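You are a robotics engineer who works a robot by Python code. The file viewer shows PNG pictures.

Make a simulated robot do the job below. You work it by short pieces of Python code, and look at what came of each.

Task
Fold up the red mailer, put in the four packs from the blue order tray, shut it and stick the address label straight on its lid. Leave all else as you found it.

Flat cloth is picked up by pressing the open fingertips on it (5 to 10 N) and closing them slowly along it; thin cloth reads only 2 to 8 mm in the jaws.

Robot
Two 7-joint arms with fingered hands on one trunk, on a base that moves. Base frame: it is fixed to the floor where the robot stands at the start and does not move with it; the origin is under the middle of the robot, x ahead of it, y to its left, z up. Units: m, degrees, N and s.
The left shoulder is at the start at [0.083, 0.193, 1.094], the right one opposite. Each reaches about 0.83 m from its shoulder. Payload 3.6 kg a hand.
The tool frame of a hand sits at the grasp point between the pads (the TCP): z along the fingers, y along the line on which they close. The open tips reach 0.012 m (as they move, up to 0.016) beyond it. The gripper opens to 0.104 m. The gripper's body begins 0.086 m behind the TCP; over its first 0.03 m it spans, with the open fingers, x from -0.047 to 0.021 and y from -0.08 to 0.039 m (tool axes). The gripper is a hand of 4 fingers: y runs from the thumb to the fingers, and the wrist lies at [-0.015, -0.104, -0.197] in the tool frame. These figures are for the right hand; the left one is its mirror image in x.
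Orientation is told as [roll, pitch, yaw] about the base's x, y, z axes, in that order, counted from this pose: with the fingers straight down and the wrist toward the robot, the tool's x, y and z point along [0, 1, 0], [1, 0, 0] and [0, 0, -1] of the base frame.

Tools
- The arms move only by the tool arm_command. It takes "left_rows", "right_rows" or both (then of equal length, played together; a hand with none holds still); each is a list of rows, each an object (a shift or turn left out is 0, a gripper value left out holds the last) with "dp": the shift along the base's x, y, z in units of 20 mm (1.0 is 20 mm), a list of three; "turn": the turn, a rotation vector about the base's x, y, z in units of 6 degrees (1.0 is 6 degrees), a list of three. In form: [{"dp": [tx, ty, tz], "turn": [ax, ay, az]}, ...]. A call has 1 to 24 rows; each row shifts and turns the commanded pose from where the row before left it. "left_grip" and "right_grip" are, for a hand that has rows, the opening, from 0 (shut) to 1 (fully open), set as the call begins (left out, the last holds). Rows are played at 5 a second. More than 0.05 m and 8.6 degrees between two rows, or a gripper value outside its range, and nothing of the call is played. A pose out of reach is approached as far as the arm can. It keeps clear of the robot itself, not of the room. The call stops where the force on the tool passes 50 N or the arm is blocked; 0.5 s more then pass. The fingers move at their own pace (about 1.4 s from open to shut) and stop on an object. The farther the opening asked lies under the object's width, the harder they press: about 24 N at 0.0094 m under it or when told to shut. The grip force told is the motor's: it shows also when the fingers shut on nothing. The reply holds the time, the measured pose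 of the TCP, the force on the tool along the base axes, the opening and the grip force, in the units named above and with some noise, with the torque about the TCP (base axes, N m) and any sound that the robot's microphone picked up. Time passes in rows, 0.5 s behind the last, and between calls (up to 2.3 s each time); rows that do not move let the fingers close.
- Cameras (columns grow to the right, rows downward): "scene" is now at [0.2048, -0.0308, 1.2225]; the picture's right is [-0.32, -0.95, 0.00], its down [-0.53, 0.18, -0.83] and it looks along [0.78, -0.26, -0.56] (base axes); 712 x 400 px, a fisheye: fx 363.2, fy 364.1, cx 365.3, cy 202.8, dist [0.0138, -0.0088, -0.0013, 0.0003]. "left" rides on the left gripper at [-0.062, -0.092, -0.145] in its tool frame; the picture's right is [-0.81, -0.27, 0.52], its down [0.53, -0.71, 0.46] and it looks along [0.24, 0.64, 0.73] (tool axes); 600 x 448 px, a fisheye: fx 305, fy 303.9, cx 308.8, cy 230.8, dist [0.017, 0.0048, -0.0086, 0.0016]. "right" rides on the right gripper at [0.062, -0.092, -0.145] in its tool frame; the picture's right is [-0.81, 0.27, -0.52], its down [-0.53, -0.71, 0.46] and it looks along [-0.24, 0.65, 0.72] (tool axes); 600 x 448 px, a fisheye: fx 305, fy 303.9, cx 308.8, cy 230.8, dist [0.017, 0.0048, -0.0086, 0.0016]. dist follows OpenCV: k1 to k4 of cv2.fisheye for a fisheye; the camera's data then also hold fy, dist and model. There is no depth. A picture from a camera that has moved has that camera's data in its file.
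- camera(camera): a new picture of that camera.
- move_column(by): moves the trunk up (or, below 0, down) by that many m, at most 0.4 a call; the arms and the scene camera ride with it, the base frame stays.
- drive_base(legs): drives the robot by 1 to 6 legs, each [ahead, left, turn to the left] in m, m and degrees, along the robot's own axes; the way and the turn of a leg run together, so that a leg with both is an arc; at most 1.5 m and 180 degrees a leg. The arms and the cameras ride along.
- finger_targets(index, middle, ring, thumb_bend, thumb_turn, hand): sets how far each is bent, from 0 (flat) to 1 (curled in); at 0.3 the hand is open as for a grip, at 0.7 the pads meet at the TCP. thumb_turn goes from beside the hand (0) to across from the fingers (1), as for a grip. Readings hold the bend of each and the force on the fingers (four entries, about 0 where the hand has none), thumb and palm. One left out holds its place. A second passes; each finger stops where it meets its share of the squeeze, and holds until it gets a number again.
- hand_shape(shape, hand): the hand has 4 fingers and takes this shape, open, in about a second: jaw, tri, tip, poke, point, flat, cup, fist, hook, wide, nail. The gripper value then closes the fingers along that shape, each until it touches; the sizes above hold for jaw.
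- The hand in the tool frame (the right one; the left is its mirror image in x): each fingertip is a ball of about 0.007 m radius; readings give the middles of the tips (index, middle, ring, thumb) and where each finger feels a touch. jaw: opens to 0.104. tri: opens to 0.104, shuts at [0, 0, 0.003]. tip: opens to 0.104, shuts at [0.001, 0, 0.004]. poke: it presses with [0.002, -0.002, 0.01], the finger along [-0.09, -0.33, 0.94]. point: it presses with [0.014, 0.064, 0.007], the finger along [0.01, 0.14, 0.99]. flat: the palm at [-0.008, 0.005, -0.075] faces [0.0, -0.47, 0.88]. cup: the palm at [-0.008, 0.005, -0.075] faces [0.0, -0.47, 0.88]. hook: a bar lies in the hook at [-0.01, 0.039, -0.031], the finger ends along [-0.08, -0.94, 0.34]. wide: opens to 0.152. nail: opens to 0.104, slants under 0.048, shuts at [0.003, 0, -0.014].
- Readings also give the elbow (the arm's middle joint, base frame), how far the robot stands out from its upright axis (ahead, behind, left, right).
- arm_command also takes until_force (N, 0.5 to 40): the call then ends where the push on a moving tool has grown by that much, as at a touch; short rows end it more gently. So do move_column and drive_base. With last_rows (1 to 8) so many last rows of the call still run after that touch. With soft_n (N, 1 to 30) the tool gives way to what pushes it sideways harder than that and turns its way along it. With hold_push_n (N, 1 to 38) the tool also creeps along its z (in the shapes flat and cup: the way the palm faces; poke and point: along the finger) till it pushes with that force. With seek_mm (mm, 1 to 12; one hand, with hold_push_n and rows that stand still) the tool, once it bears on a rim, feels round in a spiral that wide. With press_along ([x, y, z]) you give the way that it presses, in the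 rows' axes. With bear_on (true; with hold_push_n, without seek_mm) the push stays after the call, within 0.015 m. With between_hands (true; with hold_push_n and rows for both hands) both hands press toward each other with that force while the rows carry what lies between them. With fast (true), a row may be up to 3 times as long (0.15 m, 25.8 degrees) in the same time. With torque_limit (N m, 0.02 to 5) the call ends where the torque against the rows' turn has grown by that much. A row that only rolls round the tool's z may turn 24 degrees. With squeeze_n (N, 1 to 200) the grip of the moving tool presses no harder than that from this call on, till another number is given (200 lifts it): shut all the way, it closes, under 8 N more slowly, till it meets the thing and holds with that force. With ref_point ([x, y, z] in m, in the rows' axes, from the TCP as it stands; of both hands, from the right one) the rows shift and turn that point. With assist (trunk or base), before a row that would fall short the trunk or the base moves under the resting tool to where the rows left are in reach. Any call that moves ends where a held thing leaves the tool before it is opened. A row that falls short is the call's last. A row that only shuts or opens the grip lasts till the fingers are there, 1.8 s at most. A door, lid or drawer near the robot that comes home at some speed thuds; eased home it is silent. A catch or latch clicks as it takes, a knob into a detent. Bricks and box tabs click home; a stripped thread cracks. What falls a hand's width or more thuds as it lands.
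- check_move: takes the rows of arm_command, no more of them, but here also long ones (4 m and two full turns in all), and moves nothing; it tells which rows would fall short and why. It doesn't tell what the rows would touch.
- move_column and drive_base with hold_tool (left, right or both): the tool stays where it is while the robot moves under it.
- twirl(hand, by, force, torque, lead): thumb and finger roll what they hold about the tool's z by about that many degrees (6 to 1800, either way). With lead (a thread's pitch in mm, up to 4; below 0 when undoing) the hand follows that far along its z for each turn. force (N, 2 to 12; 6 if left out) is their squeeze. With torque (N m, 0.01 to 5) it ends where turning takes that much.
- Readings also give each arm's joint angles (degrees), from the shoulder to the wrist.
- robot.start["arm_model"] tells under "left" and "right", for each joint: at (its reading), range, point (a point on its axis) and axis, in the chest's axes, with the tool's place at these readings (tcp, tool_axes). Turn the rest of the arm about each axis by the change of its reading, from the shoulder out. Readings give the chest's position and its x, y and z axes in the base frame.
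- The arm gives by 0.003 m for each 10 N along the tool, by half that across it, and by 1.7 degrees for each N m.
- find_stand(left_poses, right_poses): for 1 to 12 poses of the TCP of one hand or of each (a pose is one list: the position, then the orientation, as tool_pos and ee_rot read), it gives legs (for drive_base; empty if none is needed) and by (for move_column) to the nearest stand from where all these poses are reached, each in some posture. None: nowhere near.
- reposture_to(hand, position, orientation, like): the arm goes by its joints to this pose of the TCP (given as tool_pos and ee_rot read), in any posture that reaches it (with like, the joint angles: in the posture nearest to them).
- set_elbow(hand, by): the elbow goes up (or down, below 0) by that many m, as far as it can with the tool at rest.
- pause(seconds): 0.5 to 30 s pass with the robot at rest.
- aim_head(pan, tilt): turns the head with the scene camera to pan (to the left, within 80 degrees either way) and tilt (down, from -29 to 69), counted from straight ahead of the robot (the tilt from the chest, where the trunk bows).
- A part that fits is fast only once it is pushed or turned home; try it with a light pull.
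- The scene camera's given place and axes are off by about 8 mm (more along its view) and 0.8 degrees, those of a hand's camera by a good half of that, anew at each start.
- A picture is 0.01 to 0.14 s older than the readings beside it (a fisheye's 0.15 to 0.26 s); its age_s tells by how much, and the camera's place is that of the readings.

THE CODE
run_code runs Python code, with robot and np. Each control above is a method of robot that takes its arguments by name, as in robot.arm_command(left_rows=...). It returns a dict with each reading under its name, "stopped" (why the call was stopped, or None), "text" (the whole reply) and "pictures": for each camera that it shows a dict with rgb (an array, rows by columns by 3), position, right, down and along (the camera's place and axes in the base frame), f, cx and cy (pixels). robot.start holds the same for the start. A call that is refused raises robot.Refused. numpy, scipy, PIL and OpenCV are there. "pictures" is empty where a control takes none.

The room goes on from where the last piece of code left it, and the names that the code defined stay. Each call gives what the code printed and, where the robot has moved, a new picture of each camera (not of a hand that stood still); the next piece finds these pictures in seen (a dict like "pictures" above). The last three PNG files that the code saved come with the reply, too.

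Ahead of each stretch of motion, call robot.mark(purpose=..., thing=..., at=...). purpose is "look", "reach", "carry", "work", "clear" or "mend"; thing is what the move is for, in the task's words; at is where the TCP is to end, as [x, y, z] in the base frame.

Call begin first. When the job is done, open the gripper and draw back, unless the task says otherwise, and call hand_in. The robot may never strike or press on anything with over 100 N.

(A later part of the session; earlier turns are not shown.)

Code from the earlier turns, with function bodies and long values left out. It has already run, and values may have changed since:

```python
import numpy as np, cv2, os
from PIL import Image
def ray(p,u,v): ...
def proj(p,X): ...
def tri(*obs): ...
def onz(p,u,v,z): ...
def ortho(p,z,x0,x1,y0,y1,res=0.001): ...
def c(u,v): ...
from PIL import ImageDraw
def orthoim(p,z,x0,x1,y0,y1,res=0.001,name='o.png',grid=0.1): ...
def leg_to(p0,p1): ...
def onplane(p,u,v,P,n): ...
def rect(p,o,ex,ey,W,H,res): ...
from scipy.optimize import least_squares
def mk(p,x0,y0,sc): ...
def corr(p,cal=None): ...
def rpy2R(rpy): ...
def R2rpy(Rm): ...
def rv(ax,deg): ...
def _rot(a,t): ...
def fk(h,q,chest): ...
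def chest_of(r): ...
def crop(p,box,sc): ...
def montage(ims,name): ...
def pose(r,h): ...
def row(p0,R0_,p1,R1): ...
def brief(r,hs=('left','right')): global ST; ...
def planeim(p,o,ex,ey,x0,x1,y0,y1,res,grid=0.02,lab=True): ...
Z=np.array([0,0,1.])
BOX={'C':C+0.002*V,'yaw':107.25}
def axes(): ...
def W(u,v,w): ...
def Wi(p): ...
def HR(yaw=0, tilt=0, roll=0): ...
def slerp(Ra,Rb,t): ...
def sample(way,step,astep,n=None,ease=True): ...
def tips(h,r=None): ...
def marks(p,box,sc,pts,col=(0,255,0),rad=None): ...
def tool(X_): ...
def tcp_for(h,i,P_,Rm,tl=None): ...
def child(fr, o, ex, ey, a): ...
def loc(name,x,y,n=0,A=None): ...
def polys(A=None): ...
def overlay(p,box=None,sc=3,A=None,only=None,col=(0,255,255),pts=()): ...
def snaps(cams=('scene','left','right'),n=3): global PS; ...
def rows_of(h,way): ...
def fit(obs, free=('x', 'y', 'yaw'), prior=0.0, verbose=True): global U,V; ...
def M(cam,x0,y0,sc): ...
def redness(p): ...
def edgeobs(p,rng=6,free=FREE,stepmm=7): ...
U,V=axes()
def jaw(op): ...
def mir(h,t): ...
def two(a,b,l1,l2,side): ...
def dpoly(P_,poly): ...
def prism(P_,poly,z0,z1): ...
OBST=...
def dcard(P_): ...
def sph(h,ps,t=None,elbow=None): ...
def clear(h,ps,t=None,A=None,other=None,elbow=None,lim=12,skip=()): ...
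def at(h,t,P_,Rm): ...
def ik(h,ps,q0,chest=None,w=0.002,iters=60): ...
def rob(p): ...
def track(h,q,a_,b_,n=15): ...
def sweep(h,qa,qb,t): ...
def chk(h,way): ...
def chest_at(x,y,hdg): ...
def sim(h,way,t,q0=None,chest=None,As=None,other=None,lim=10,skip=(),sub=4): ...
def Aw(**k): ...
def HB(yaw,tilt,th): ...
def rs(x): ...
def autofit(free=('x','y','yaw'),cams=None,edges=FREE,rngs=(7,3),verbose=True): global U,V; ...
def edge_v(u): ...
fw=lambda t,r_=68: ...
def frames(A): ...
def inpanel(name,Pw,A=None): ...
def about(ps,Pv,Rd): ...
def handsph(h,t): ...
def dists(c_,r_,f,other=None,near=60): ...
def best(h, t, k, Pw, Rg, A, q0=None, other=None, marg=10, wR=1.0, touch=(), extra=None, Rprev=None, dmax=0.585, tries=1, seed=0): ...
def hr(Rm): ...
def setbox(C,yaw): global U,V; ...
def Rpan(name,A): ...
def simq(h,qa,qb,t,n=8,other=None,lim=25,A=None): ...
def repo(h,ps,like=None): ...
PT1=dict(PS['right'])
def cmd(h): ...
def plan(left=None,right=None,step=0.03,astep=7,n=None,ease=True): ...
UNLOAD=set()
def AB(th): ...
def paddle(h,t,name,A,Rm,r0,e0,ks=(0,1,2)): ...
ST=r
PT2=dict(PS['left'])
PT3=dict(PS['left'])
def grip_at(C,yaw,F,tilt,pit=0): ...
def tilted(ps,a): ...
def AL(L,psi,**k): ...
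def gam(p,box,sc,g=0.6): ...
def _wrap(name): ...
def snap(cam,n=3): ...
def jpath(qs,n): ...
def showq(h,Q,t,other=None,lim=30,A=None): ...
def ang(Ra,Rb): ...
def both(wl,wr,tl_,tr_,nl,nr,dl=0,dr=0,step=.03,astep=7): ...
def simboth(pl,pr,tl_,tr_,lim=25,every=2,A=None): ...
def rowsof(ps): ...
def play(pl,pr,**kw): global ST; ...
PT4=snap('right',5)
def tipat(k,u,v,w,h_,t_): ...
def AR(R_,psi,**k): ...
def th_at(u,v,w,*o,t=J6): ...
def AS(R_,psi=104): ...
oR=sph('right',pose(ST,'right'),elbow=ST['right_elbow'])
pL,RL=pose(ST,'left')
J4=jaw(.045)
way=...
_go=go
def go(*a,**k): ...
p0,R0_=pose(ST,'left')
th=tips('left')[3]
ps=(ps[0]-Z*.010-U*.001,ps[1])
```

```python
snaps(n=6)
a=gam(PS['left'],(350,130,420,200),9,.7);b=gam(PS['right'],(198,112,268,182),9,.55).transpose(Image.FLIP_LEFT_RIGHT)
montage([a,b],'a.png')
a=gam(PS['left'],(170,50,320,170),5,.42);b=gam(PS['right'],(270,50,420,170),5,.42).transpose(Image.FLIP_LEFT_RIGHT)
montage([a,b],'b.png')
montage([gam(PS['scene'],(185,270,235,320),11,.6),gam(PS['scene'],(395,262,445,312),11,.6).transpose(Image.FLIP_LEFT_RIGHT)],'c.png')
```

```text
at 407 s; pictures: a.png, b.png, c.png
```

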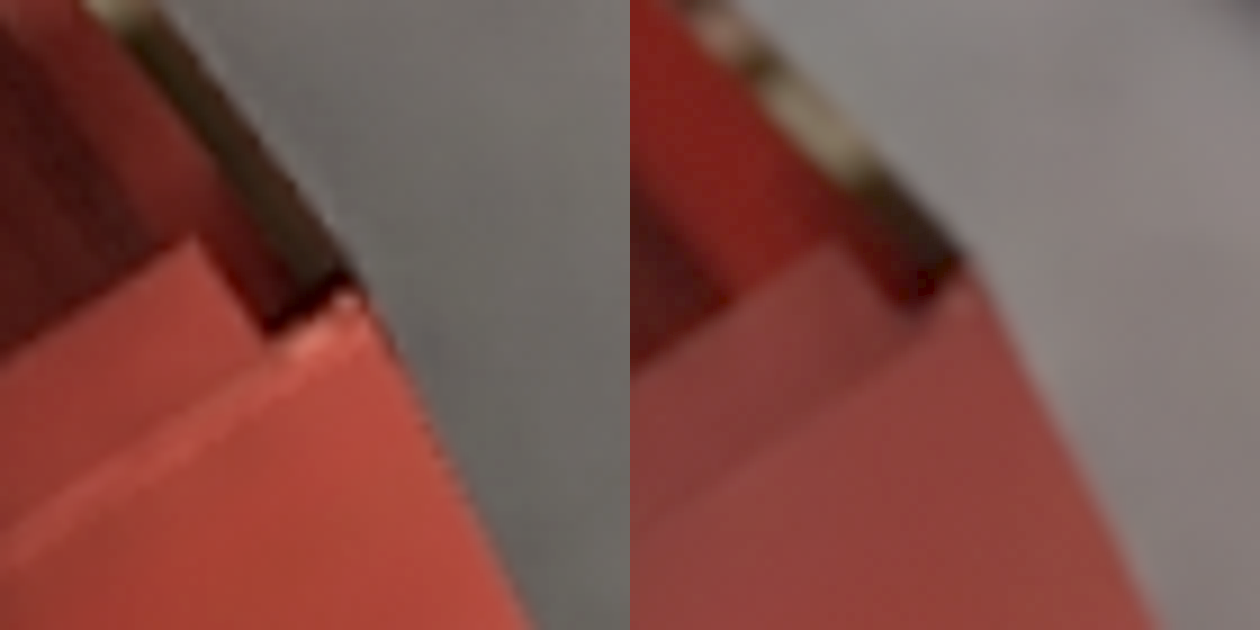

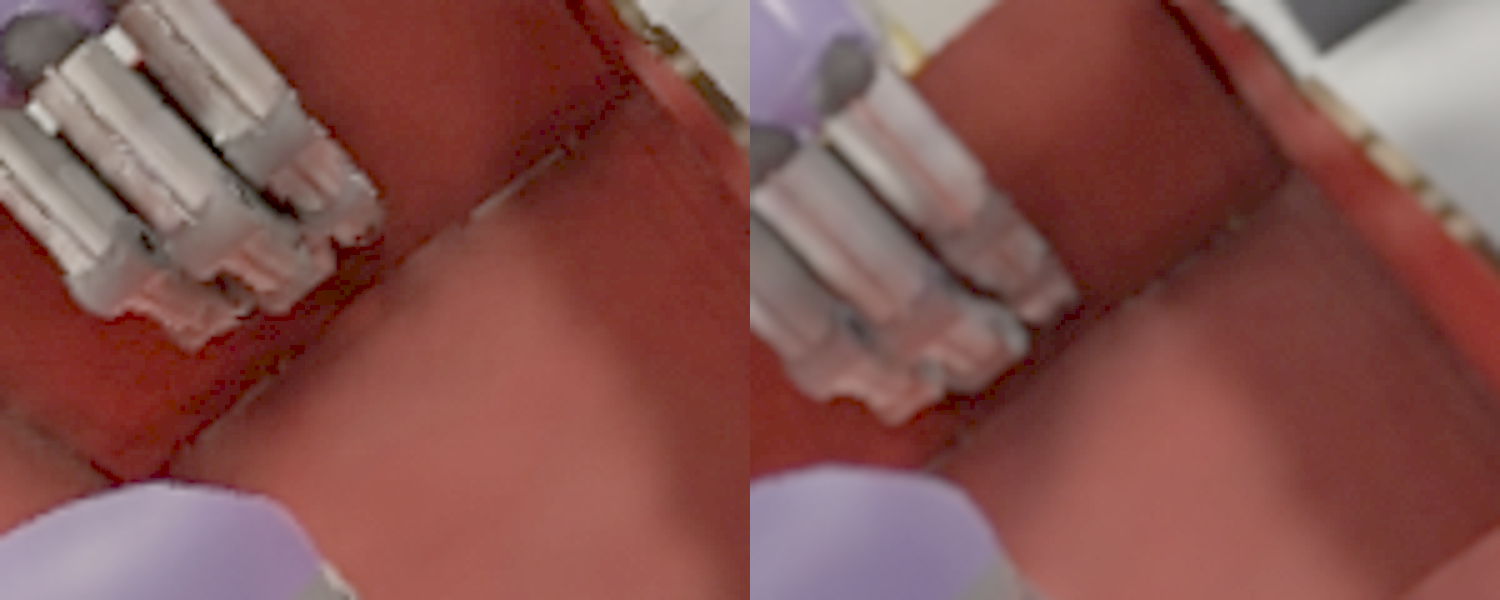

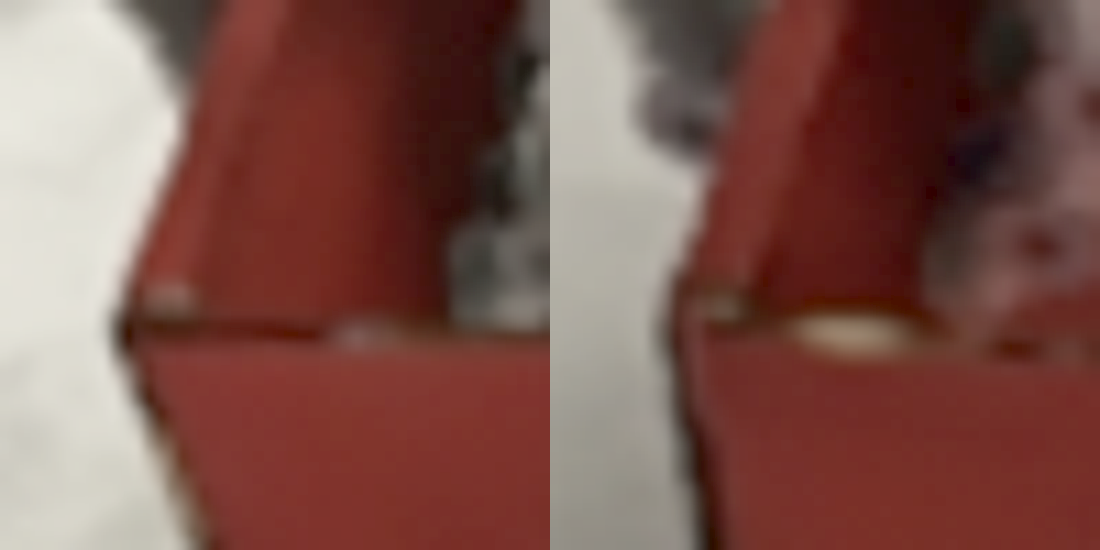

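```python
for n_,p_ in (('PT1',PT1),('PT2',PT2),('PT3',PT3),('PT4',PT4)):print(n_,p_['cam'],np.round(p_['position'],3),np.round(p_['along'],2))
crop(PT4,(30,0,310,270),4).save('a.png')
montage([Image.fromarray(PT1['rgb']),Image.fromarray(PT2['rgb']),Image.fromarray(PT3['rgb'])],'b.png')
```

```text
PT1 right [ 0.952 -0.096  1.139] [ 0.2   0.29 -0.94]
PT2 left [ 0.707 -0.114  1.143] [ 0.36  0.35 -0.87]
PT3 left [ 0.512 -0.054  1.054] [ 0.76  0.34 -0.55]
PT4 right [ 1.191 -0.155  1.124] [-0.23  0.37 -0.9 ]
at 407 s; pictures: a.png, b.png
```

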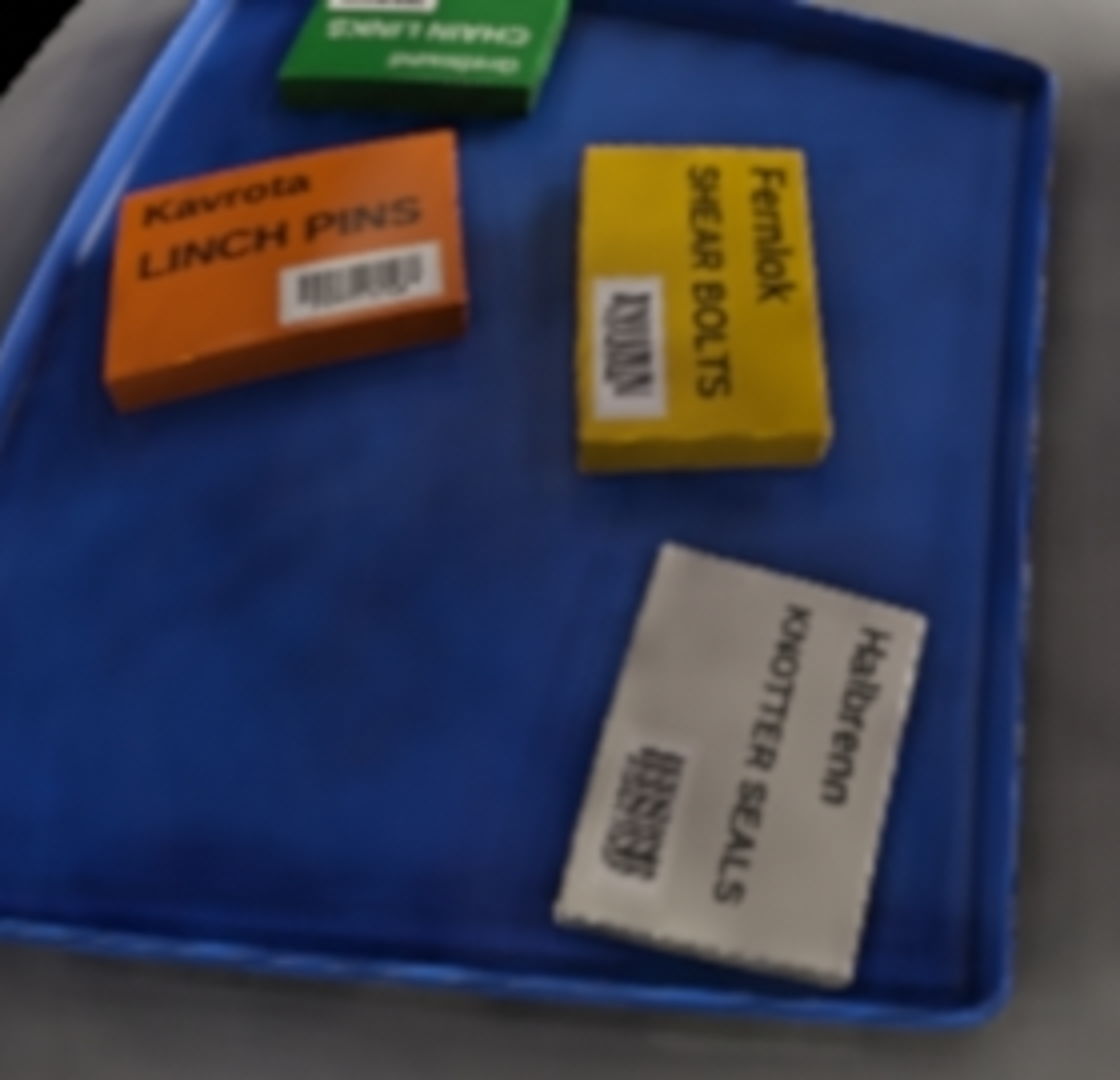

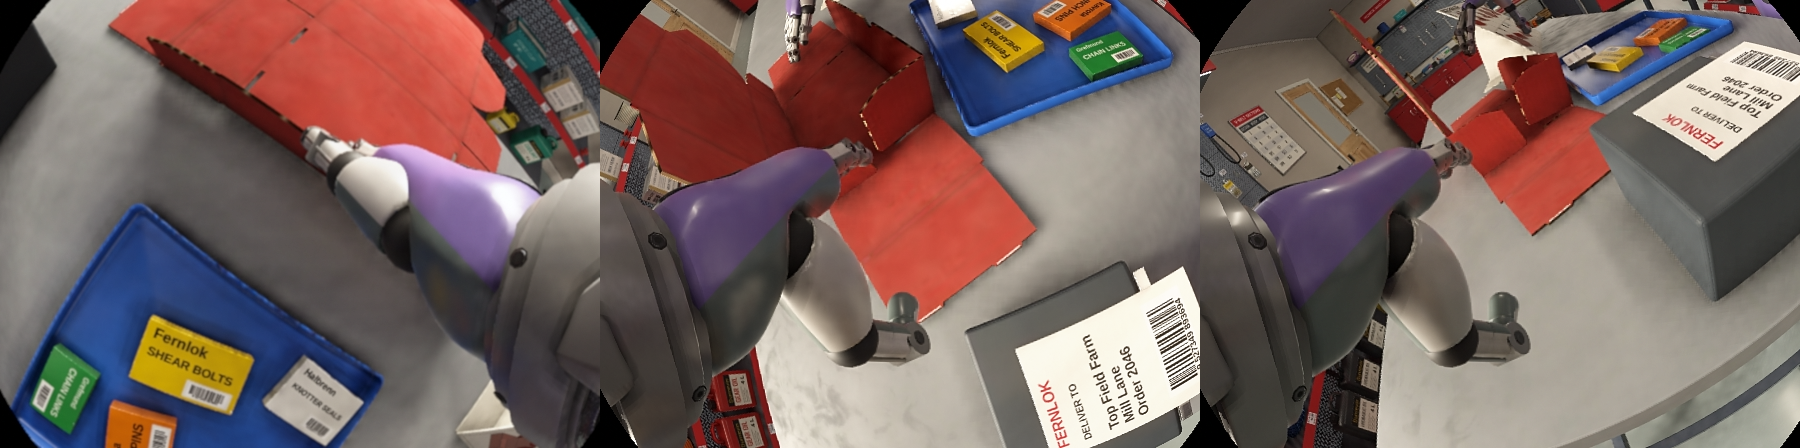

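```python
gam(PT1,(10,290,390,448),4,.8).save('a.png')
gam(PT2,(310,0,590,140),5,.8).save('b.png')
```

```text
at 407 s; pictures: a.png, b.png
```

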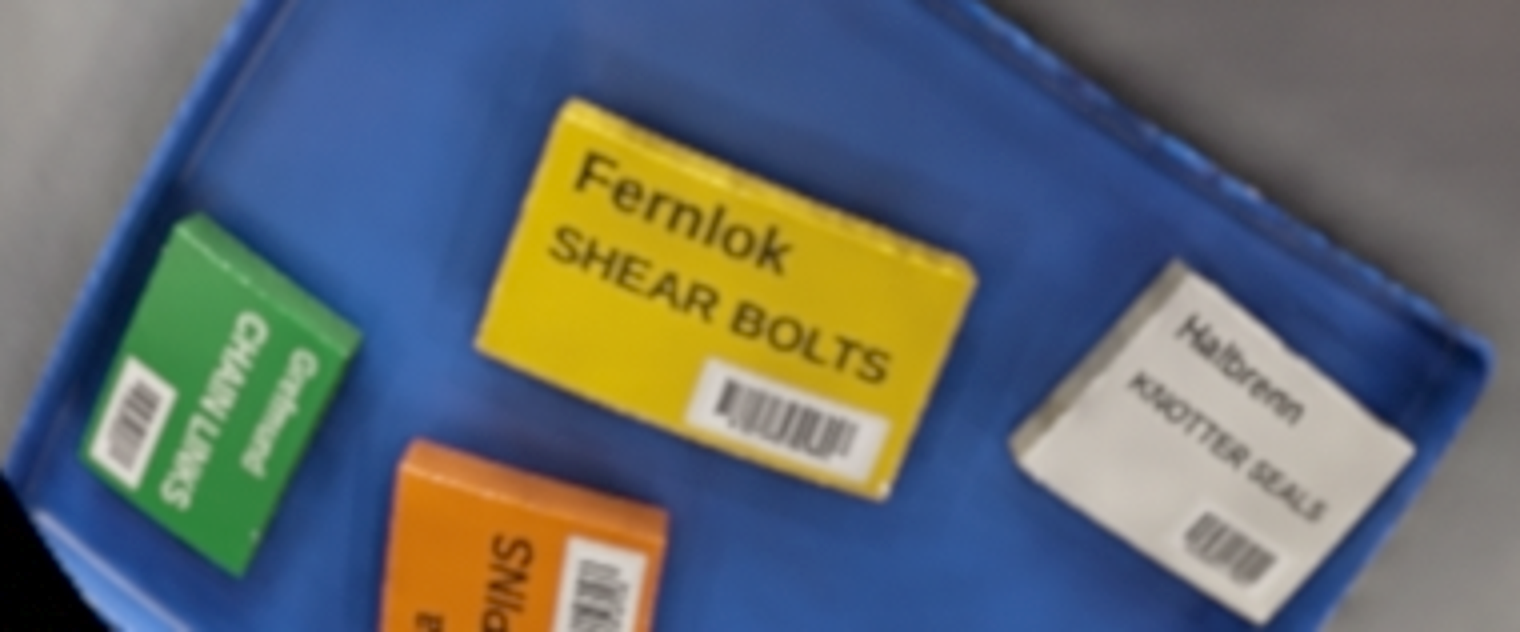

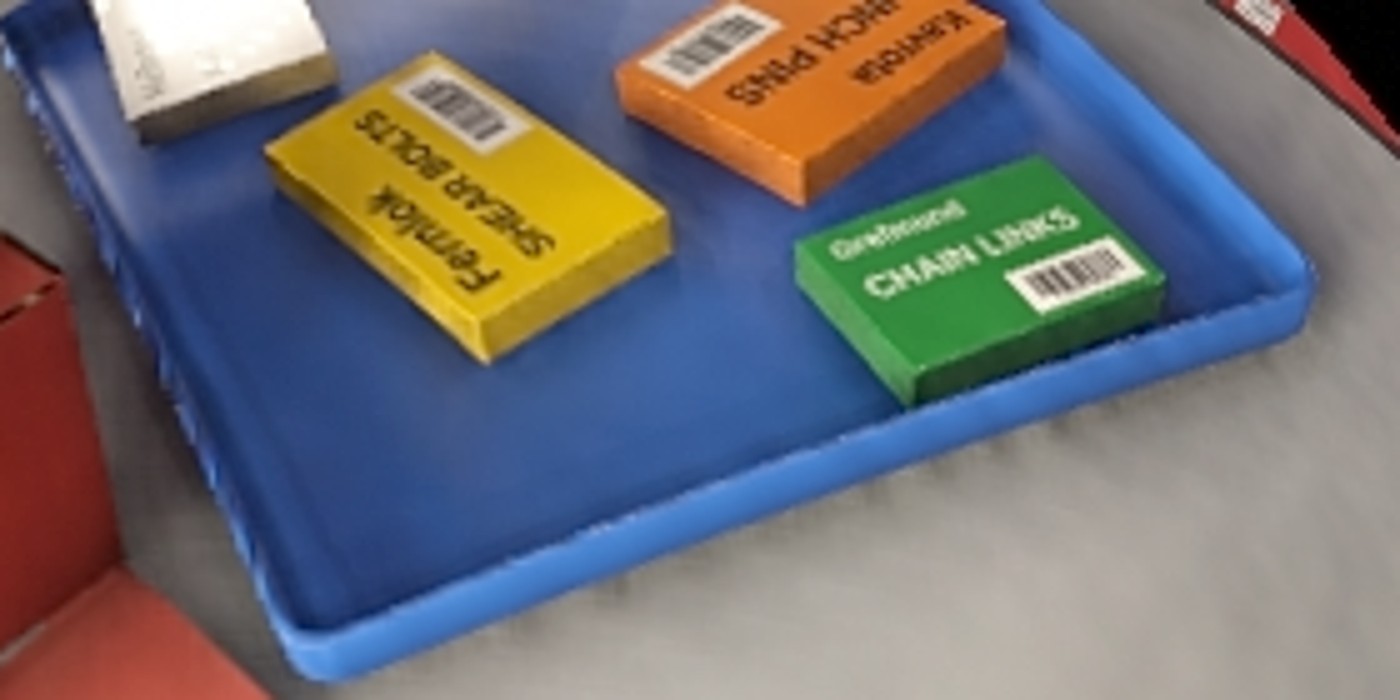

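```python
m4=mk(corr(PT4),30,0,4);m1=mk(corr(PT1),10,290,4);m2=mk(corr(PT2),310,0,5)
OB={'yellow':[(m4,dict(TL=(805,148),TR=(831,436),BR=(579,443),BL=(586,146),TRb=(824,462),BRb=(583,472))),(m1,dict(TL=(566,115),TR=(977,279),BR=(885,500),BL=(476,346),TLb=(575,97),TRb=(965,260))),(m2,dict(TL=(478,322),TR=(264,152),BR=(433,52),BL=(668,213),TLb=(486,364),BLb=(671,251),TRb=(271,179)))],
'white':[(m4,dict(TL=(927,614),TR=(850,980),BR=(555,910),BL=(666,541),BRb=(560,922))),(m1,dict(TL=(1190,270),TR=(1415,449),BR=(1265,626),BL=(1018,462),TLb=(1176,259),BLb=(1008,441))),(m2,dict(TL=(132,121),BL=(330,54),TLb=(143,146),BLb=(341,84)))],
'orange':[(m4,dict(TL=(122,197),TR=(453,128),BR=(467,305),BL=(106,382),BLb=(119,412),BRb=(464,332))),(m1,dict(TR=(400,464),BR=(662,540),TRb=(416,438),BRb=(670,511))),(m2,dict(TL=(1005,22),TR=(803,160),BR=(615,72),TRb=(803,206),BRb=(624,111),TLb=(1002,60)))],
'green':[(m4,dict(TL=(535,87),TR=(280,80),TLb=(530,115),TRb=(284,104))),(m1,dict(TL=(345,355),TR=(240,577),BR=(81,452),BL=(176,232),TLb=(362,330),BLb=(197,211))),(m2,dict(TL=(795,240),TR=(1037,153),BR=(1167,276),BL=(915,370),TLb=(798,281),BLb=(910,408)))]}
def pcorner(x,nm):
    cx,cy,a_,L_,W_,H_,z0=x;e1=np.array([np.cos(np.radians(a_)),np.sin(np.radians(a_)),0]);e2=np.cross(Z,e1)
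    return np.array([cx,cy,z0+(0 if nm.endswith('b') else H_)])+e1*L_/2*(1 if nm[1]=='R' else -1)+e2*W_/2*(1 if nm[0]=='T' else -1)
PK={}
for k,x0 in (('yellow',[1,-.17,0]),('white',[1.11,-.135,0]),('orange',[1.01,-.27,90]),('green',[.93,-.27,-90])):
    def rs(x):
        r_=[]
        for m_,d_ in OB[k]:
            for nm,uv in d_.items():
                p_,u_,v_=m_(*uv);r_+=list(proj(p_,pcorner(x,nm))-[u_,v_])
        return np.array(r_)
    s=least_squares(rs,x0+[.08,.05,.02,.884],x_scale=[.001,.001,1,.001,.001,.001,.001]);PK[k]=s.x
    print(k,s.x.round(4),'rms',np.sqrt(np.mean(s.fun**2)).round(1))
    for m_,d_ in OB[k]:
        print('    ',np.mean([onz(*m_(*uv),pcorner(s.x,nm)[2])-pcorner(s.x,nm) for nm,uv in d_.items()],0).round(4))
print('rim',tri(m4(1050,72),mk(corr(PT1),0,0,1)(137,206),m2(285,640)),tri(m4(1005,1015),m1(1490,350)),onz(*m2(1310,270),.905))
```

```text
yellow [ 1.0045 -0.1707 16.0039  0.0892  0.0533  0.0135  0.8859] rms 2.5
     [-0.0021  0.0027  0.    ]
     [ 0.0026 -0.0015  0.    ]
     [-0.0051 -0.0009  0.    ]
white [ 1.1155 -0.1364 -3.9967  0.0785  0.0564  0.013   0.8863] rms 2.0
     [-0.0005  0.0017  0.    ]
     [ 0.0018 -0.0016  0.    ]
     [-0.008  -0.0011  0.    ]
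orange [  1.012   -0.2703 112.3001   0.0816   0.0577   0.0129   0.8863] rms 2.1
     [-0.0013  0.0014  0.    ]
     [ 0.003  -0.0012  0.    ]
     [-0.0038 -0.0008  0.    ]
green [  0.9307  -0.2676 -82.9784   0.0678   0.0429   0.0112   0.8859] rms 2.4
     [-0.0036  0.0028  0.    ]
     [ 0.0024 -0.0011  0.    ]
     [-0.0032 -0.0001  0.    ]
rim (array([ 0.89  , -0.0962,  0.8983]), [0.0036, 0.0044, 0.002]) (array([ 1.1597, -0.0804,  0.8998]), [0.0021, 0.0021]) [ 0.8959 -0.3335  0.905 ]
at 407 s; pictures: none, as the robot has not moved
```

```python
pL,RL=pose(ST,'left');pR,RR=pose(ST,'right');print(Wi(pL).round(),Wi(pR).round())
robot.mark(purpose='clear',thing='red mailer',at=[float(x) for x in pL+Z*.2])
UNLOAD.update(['left','right'])
r=go(left=[(pL+Z*.002,slerp(RL,HR(-90,0),.5))],right=[(pR+Z*.002-U*.004,RR)],n=2,left_grip=0.5,right_grip=0.5)
print(Wi(tips('left')).round().tolist(),Wi(tips('right')).round().tolist())
ok=all(max(ST[h+'_finger forces'])<1 for h in('left','right'))
if ok:
    r=robot.move_column(by=0.19);brief(r)
    print(ST['chest position'],ST['chest axes'],ST['trunk travel left (down, up)'],ST['head pan, tilt'],ST['stands out'])
```

```text
[-123.   -4.   26.] [130.  -8.  26.]
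t 409.1 stopped None
left [0.7465, 0.035, 0.9118] [-0.3, 3.8, 4.4] F [-0.7, 0.0, 0.3] T [0.02, 0.0, -0.03] w 0.0517 0.0 jaw ff [0.1, 0.0, 0.0, 0.1, 0.1, 0.0]
   q [127.5, 43.7, -91.9, 86.1, 119.3, -70.3, -53.4] elbow [0.5083, -0.2045, 1.1081]
right [0.9969, 0.052, 0.9104] [-0.1, 1.9, -175.4] F [0.3, 0.0, -0.2] T [-0.02, 0.03, -0.01] w 0.0518 0.1 jaw ff [0.1, 0.0, 0.0, 0.0, 0.1, 0.1]
   q [-40.1, 134.7, 69.3, 90.5, 130.7, -59.1, -56.7] elbow [1.2876, -0.1361, 1.1484]
  >> left joints allow a turn about the tool's z of: [120.0, -220.0]
  >> right joints allow a turn about the tool's z of: [120.0, -40.0]
  >> heard: click, click
  >> stops so far: 1
[[-92.0, -10.0, 24.0], [-92.0, 7.0, 23.0], [-91.0, 23.0, 27.0], [-158.0, -4.0, 29.0]] [[94.0, -14.0, 24.0], [93.0, 3.0, 22.0], [92.0, 18.0, 27.0], [161.0, -9.0, 26.0]]
t 411.9 stopped None
left [0.7474, 0.0355, 1.1004] [-0.3, 3.4, 4.4] F [-0.3, -0.4, 0.3] T [-0.05, 0.03, 0.01] w 0.0519 0.0 jaw ff [0.0, 0.0, 0.0, 0.0, 0.1, 0.0]
   q [85.4, 27.9, -51.4, 65.0, 92.0, -93.0, -58.4] elbow [0.5779, -0.2233, 1.2171]
right [0.9976, 0.0544, 1.0974] [-0.4, 1.7, -175.4] F [0.5, -0.5, -1.3] T [0.0, 0.04, -0.02] w 0.0514 0.0 jaw ff [0.0, 0.0, 0.0, 0.0, 0.0, 0.1]
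   q [-63.0, 144.6, 66.0, 71.1, 139.0, -62.4, -68.2] elbow [1.2463, -0.167, 1.3434]
  >> stops so far: 1
[0.9275, -0.4854, 1.2936] [[-0.1024, 0.9694, -0.223], [-0.9945, -0.105, 0.0001], [-0.0234, 0.2218, 0.9748]] [-0.51, 0.026] [-8.0, 29.9] [0.612, 0.26, 0.396, 0.427]
at 412 s; pictures: scene, right, left
```

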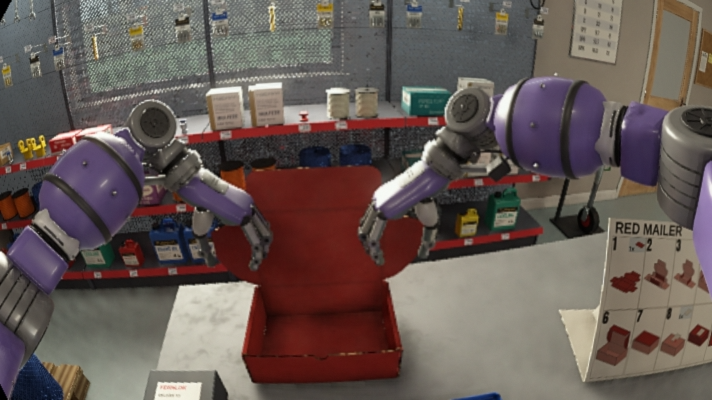

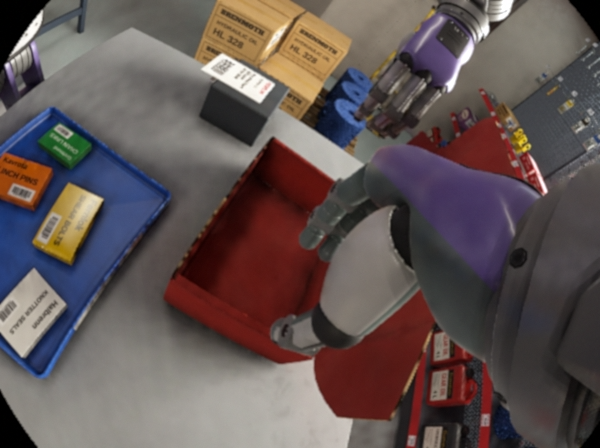

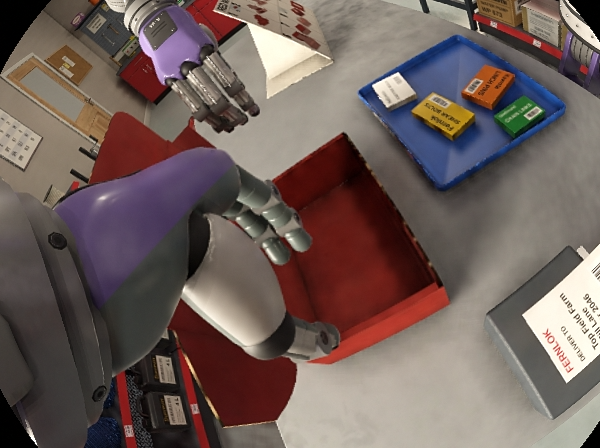

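```python
robot.mark(purpose='look',thing='packs and red mailer',at=ST['right_tool_pos'])
r=robot.aim_head(pan=-8,tilt=52);brief(r,[])
snaps(n=5)
PT5=dict(PS)
overlay(PS['scene'],(100,40,620,400),2,only=['F','L','R','Lc','Rc','B','base','lid']).save('a.png')
gam(PS['left'],(250,115,470,345),5,.5).save('b.png')
gam(PS['right'],(150,125,370,375),4,.5).save('c.png')
```

```text
t 413.2 stopped None
  >> stops so far: 1
at 413 s; pictures: scene, a.png, b.png, c.png
```

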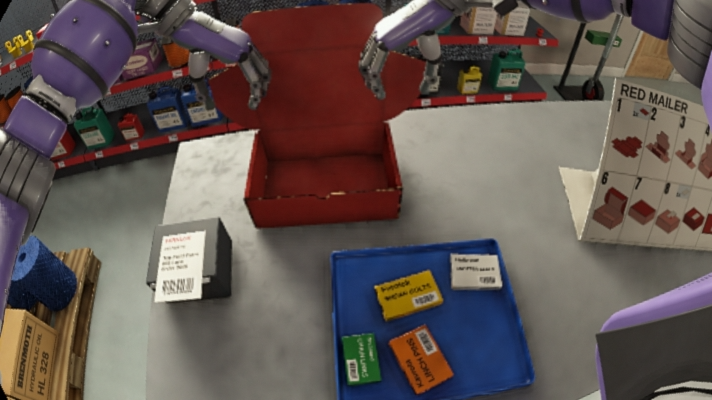

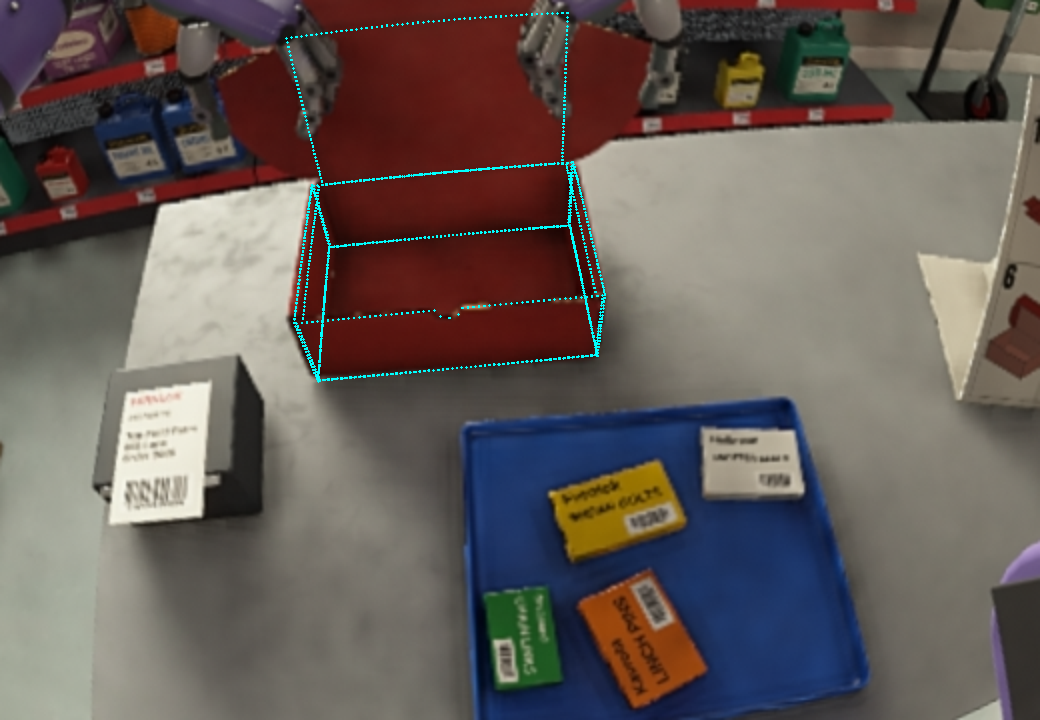

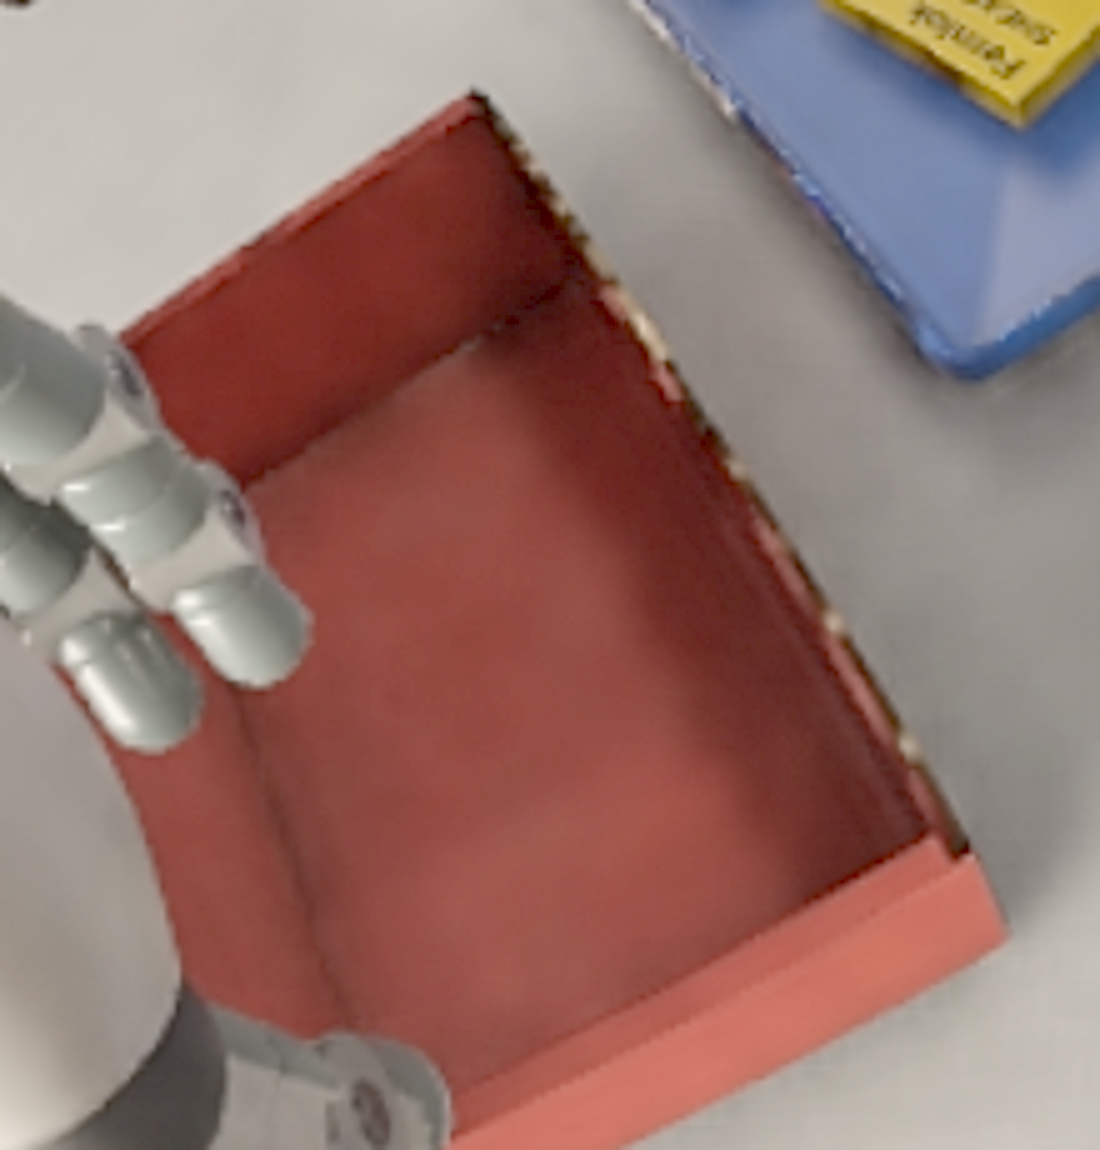

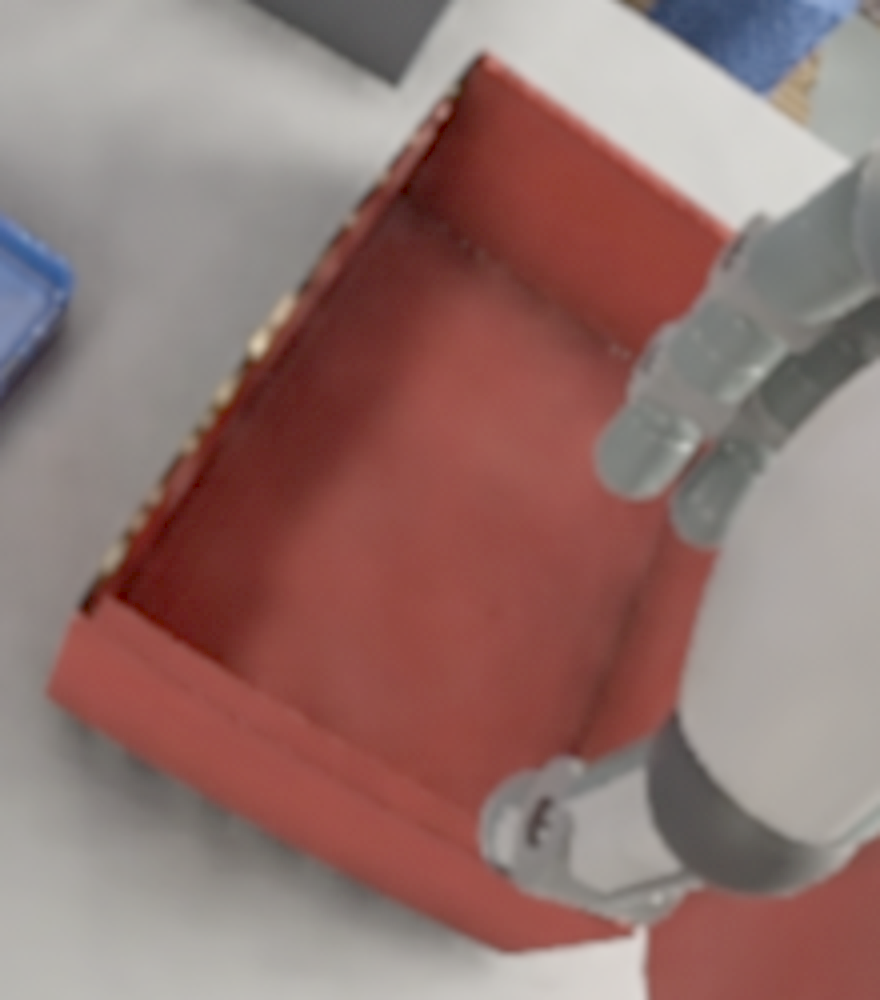

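```python
def packpts(k,top=True):return np.array([pcorner(PK[k],n+('' if top else 'b')) for n in('TL','TR','BR','BL')])
def drawpacks(p,box,sc,ks=None,pts=()):
    im=gam(p,box,sc,.8);d=ImageDraw.Draw(im);pc_=corr(p)
    for k in ks or PK:
        P_=(proj(pc_,packpts(k))+.5-box[:2])*sc;d.line([tuple(x) for x in np.r_[P_,P_[:1]]],fill=(255,0,255))
    for X_ in pts:
        x,y=(proj(pc_,X_)+.5-box[:2])*sc;d.ellipse([x-4,y-4,x+4,y+4],outline=(0,255,0))
    return im
drawpacks(PS['scene'],(320,230,550,400),5).save('a.png')
montage([drawpacks(PS['left'],(350,30,580,200),3),drawpacks(PS['right'],(0,100,180,380),3)],'b.png')
for k in PK:print(k,packpts(k)[:,:2].round(3).tolist())
print('shoulders',[fk(h,ST[h+'_joint angles'],chest_of(ST))[2][1].round(3) for h in('left','right')])
```

```text
yellow [[0.954, -0.157], [1.04, -0.133], [1.055, -0.184], [0.969, -0.209]]
white [[1.078, -0.106], [1.157, -0.111], [1.153, -0.167], [1.074, -0.162]]
orange [[1.001, -0.319], [0.97, -0.244], [1.023, -0.222], [1.054, -0.297]]
green [[0.948, -0.231], [0.956, -0.299], [0.914, -0.304], [0.905, -0.237]]
shoulders [array([ 0.734, -0.486,  1.289]), array([ 1.117, -0.446,  1.289])]
at 413 s; pictures: a.png, b.png
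```

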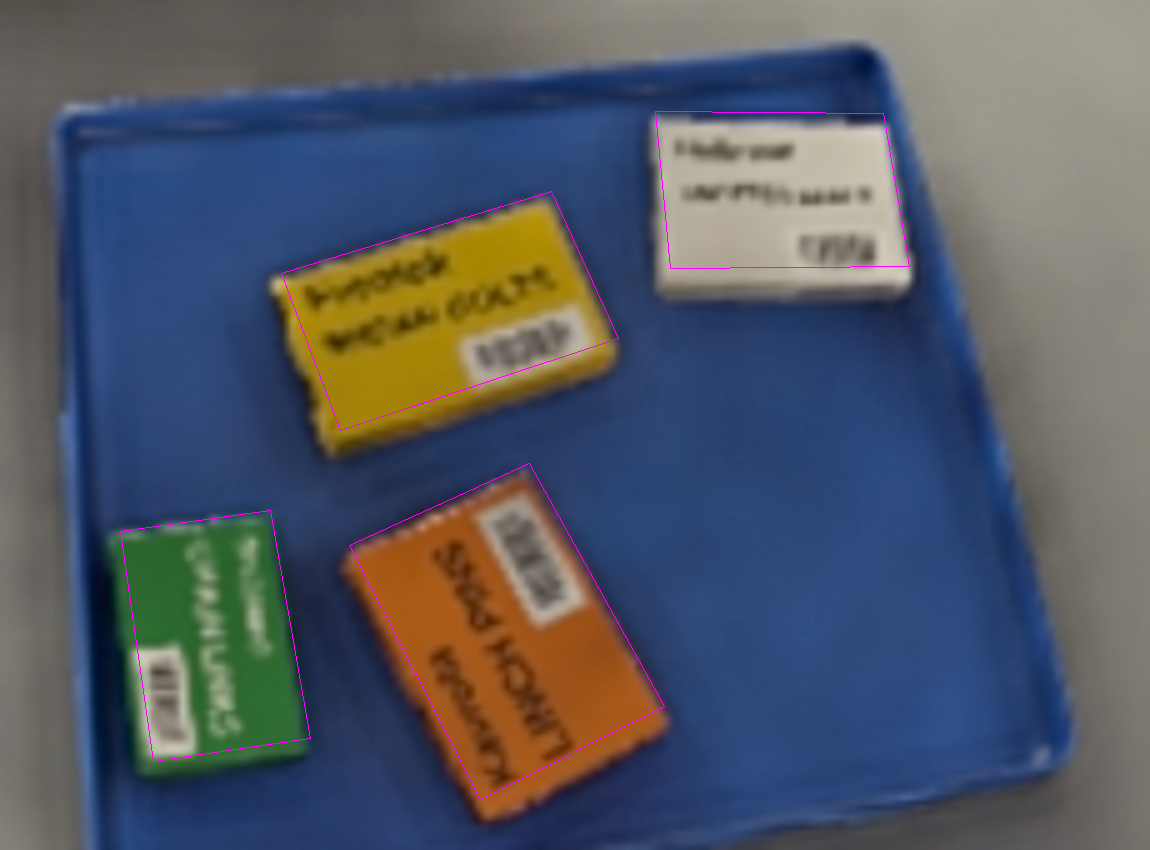

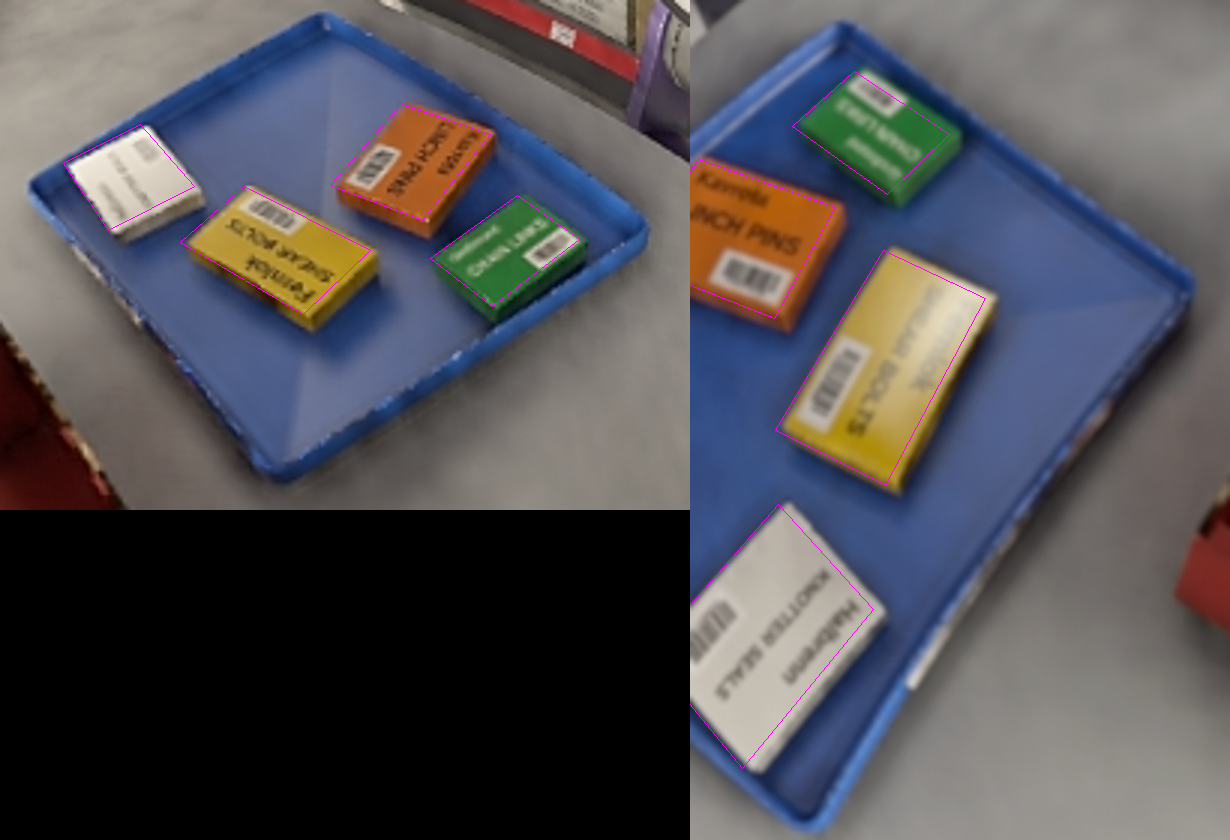

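```python
for k in PK:PK[k][0]-=.0015;PK[k][1]-=.0008
OBST['tray']=([(0.888,-0.094),(1.163,-0.078),(1.177,-0.318),(0.900,-0.335)],0.8802,0.902)
setbox([0.869,0.051],94.7)
def HB(base,tilt=0,roll=0):return HR(base-BOX['yaw'],tilt,roll)
def pick(h,k,base,z=.897,dy=0):
    Rm=HB(base);return (np.array([PK[k][0],PK[k][1],z])-Rm@mir(h,[-.002,dy,0]),Rm)
def up(ps,d):return (ps[0]+Z*d,ps[1])
def place(h,u,v,w,hd=0):
    Rm=HR(hd,0);return (W(u,v,w)-Rm@mir(h,[-.002,0,0]),Rm)
pR=pose(ST,'right');pL=pose(ST,'left')
for h,items in (('right',[('yellow',106),('white',86),('orange',202.3),('yellow',286)]),('left',[('orange',22.3),('green',97),('green',-83),('yellow',106),('white',86)])):
    for k,b in items:
        ps=pick(h,k,b);p0=pose(ST,h);mid=((p0[0]+ps[0])/2+Z*.02,slerp(p0[1],ps[1],.5));way=[mid,up(ps,.06),ps]
        print(h,k,b,chk(h,way)[:230]);sim(h,way,jaw(.07),lim=15,skip=('table','tray'),sub=8) 
for h,u in (('right',48),('left',-48)):
    ps=place(h,u,2,13);print(h,'place',chk(h,[up(ps,.1),ps])[:200]);sim(h,[up(ps,.1),ps],jaw(.066),lim=20,skip=('base','table'),sub=10)
```

```text
right yellow 106 right hand would fall short: row 2, 3 (row 2: joint 1, 4 at its end (1 is at the shoulder); short by 0.015 m and 4.0 degrees; another posture of the arm reaches the last pose; with assist the robot looks for a place from which the
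0 [-45 137  34 121  65 -18  41] err 0 d 0.348 [ 1.29 -0.21  1.4 ] {}
1 [-65 144  39 144  19 -72 120] err 7 d 0.235 [ 1.26 -0.17  1.32] {}
2 [-66 147  28 139   8 -64 129] err 23 d 0.274 [ 1.25 -0.16  1.32] {}
right white 86 every row is in reach
0 [-33 147  10 120 164   7 -46] err 5 d 0.349 [ 1.26 -0.22  1.45] {}
1 [-43 147  -8 143 164  59 -15] err 48 d 0.244 [ 1.26 -0.2   1.41] {}
2 [-58 147  -1 135 164  63 -15] err 44 d 0.282 [ 1.26 -0.17  1.35] {}
right orange 202.3 every row is in reach
0 [-61 128  56 113 125 -42 -60] err 0 d 0.380 [ 1.32 -0.21  1.33] {}
1 [-62 125  37 139  90 -25 -39] err 0 d 0.264 [ 1.34 -0.23  1.32] {}
2 [-66 137  27 132  75  -9 -28] err 0 d 0.299 [ 1.29 -0.19  1.31] {}
right yellow 286 right hand would fall short: row 2, 3 (row 2: joint 1, 2 at its end (1 is at the shoulder); short by 0.119 m and 48.0 degrees; another posture of the arm reaches the last pose; with assist the robot looks for a place from which th
0 [ -66  147   59   83  141  -74 -107] err 2 d 0.489 [ 1.24 -0.16  1.33] {}
1 [ -66  147   54  110  122  -74 -129] err 34 d 0.424 [ 1.24 -0.16  1.32] {}
2 [ -66  147   45  111  120  -63 -134] err 61 d 0.447 [ 1.24 -0.16  1.32] {}
left orange 22.3 every row is in reach
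0 [ 65  35 -57 116  74 -75 -15] err 0 d 0.368 [ 0.55 -0.28  1.14] {}
1 [ 49  19 -77 134  30 -82  21] err 0 d 0.290 [ 0.64 -0.31  1.05] {}
2 [ 44  22 -81 127  24 -71  18] err 0 d 0.322 [ 0.63 -0.34  1.03] {}
left green 97 every row is in reach
0 [ 61  43 -57 129  50 -78  27] err 0 d 0.311 [ 0.52 -0.31  1.14] {}
1 [  86    4 -116  140   34 -115  137] err 0 d 0.263 [ 0.71 -0.19  1.19] {}
2 [  82    4 -125  132   26 -108  138] err 0 d 0.298 [ 0.71 -0.2   1.16] {}
left green -83 every row is in reach
0 [ 71  28 -57  94  98 -99 -73] err 0 d 0.452 [ 0.58 -0.25  1.15] {}
1 [  64   14  -74  108   93 -105  -86] err 0 d 0.401 [ 0.66 -0.25  1.1 ] {}
2 [  60   15  -78  102   86 -100  -93] err 0 d 0.425 [ 0.66 -0.26  1.08] {}
left yellow 106 every row is in reach
0 [ 66  32 -61 118  46 -80  31] err 0 d 0.360 [ 0.57 -0.27  1.13] {}
1 [  77   -1  -98  113   31 -113  117] err 0 d 0.380 [ 0.74 -0.21  1.15] {}
2 [  73   -1 -104  107   25 -106  119] err 0 d 0.405 [ 0.74 -0.22  1.13] {}
left white 86 every row is in reach
0 [ 70  23 -63 108  50 -77  22] err 0 d 0.399 [ 0.61 -0.24  1.14] {}
1 [  58  -14  -81   93    7 -102   75] err 0 d 0.456 [ 0.81 -0.26  1.08] {}
2 [ 54 -12 -85  87   4 -93  78] err 0 d 0.478 [ 0.81 -0.28  1.07] {}
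right place right hand would fall short: row 1, 2 (row 1: joint 1, 2 at its end (1 is at the shoulder); short by 0.037 m and 24.0 degrees; another posture of the arm reaches the last pose; with assist the robot l
0 [-66 147  60 105  50 -52  93] err 46 d 0.449 [ 1.24 -0.16  1.33] {'f1-lid': 14, 'f2-lid': 11, 'f0-lid': 14}
1 [-66 147  46 105  37 -40 106] err 93 d 0.480 [ 1.24 -0.16  1.32] {'f1-B': 15, 'f2-B': 11, 'f0-B': 14}
left place every row is in reach
0 [ 69  24 -61  95  29 -84  56] err 0 d 0.449 [ 0.61 -0.25  1.14] {'f1-lid': 14, 'f2-lid': 11, 'f0-lid': 14}
1 [ 61  22 -65  86  21 -71  58] err 0 d 0.480 [ 0.62 -0.27  1.1 ] {'f1-B': 15, 'f2-B': 11, 'f0-B': 14}
at 413 s; pictures: scene
```

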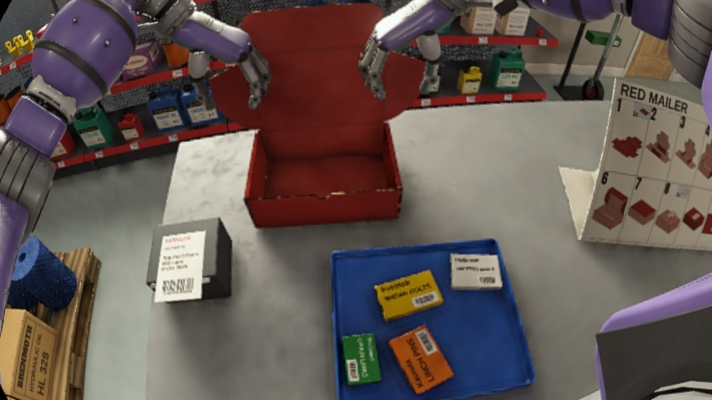

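```python
PS=snaps()
print(type(PS), PS.keys() if hasattr(PS,'keys') else None)
from PIL import Image
Image.fromarray(np.asarray(PS['scene']['rgb']).astype(np.uint8)).resize((1424,800),Image.LANCZOS).save('s.png')
Image.fromarray(np.asarray(PS['left']['rgb']).astype(np.uint8)).resize((1200,896),Image.LANCZOS).save('l.png')
Image.fromarray(np.asarray(PS['right']['rgb']).astype(np.uint8)).resize((1200,896),Image.LANCZOS).save('r.png')
```

```text
<class 'dict'> dict_keys(['scene', 'left', 'right'])
at 413 s; pictures: s.png, l.png, r.png
```

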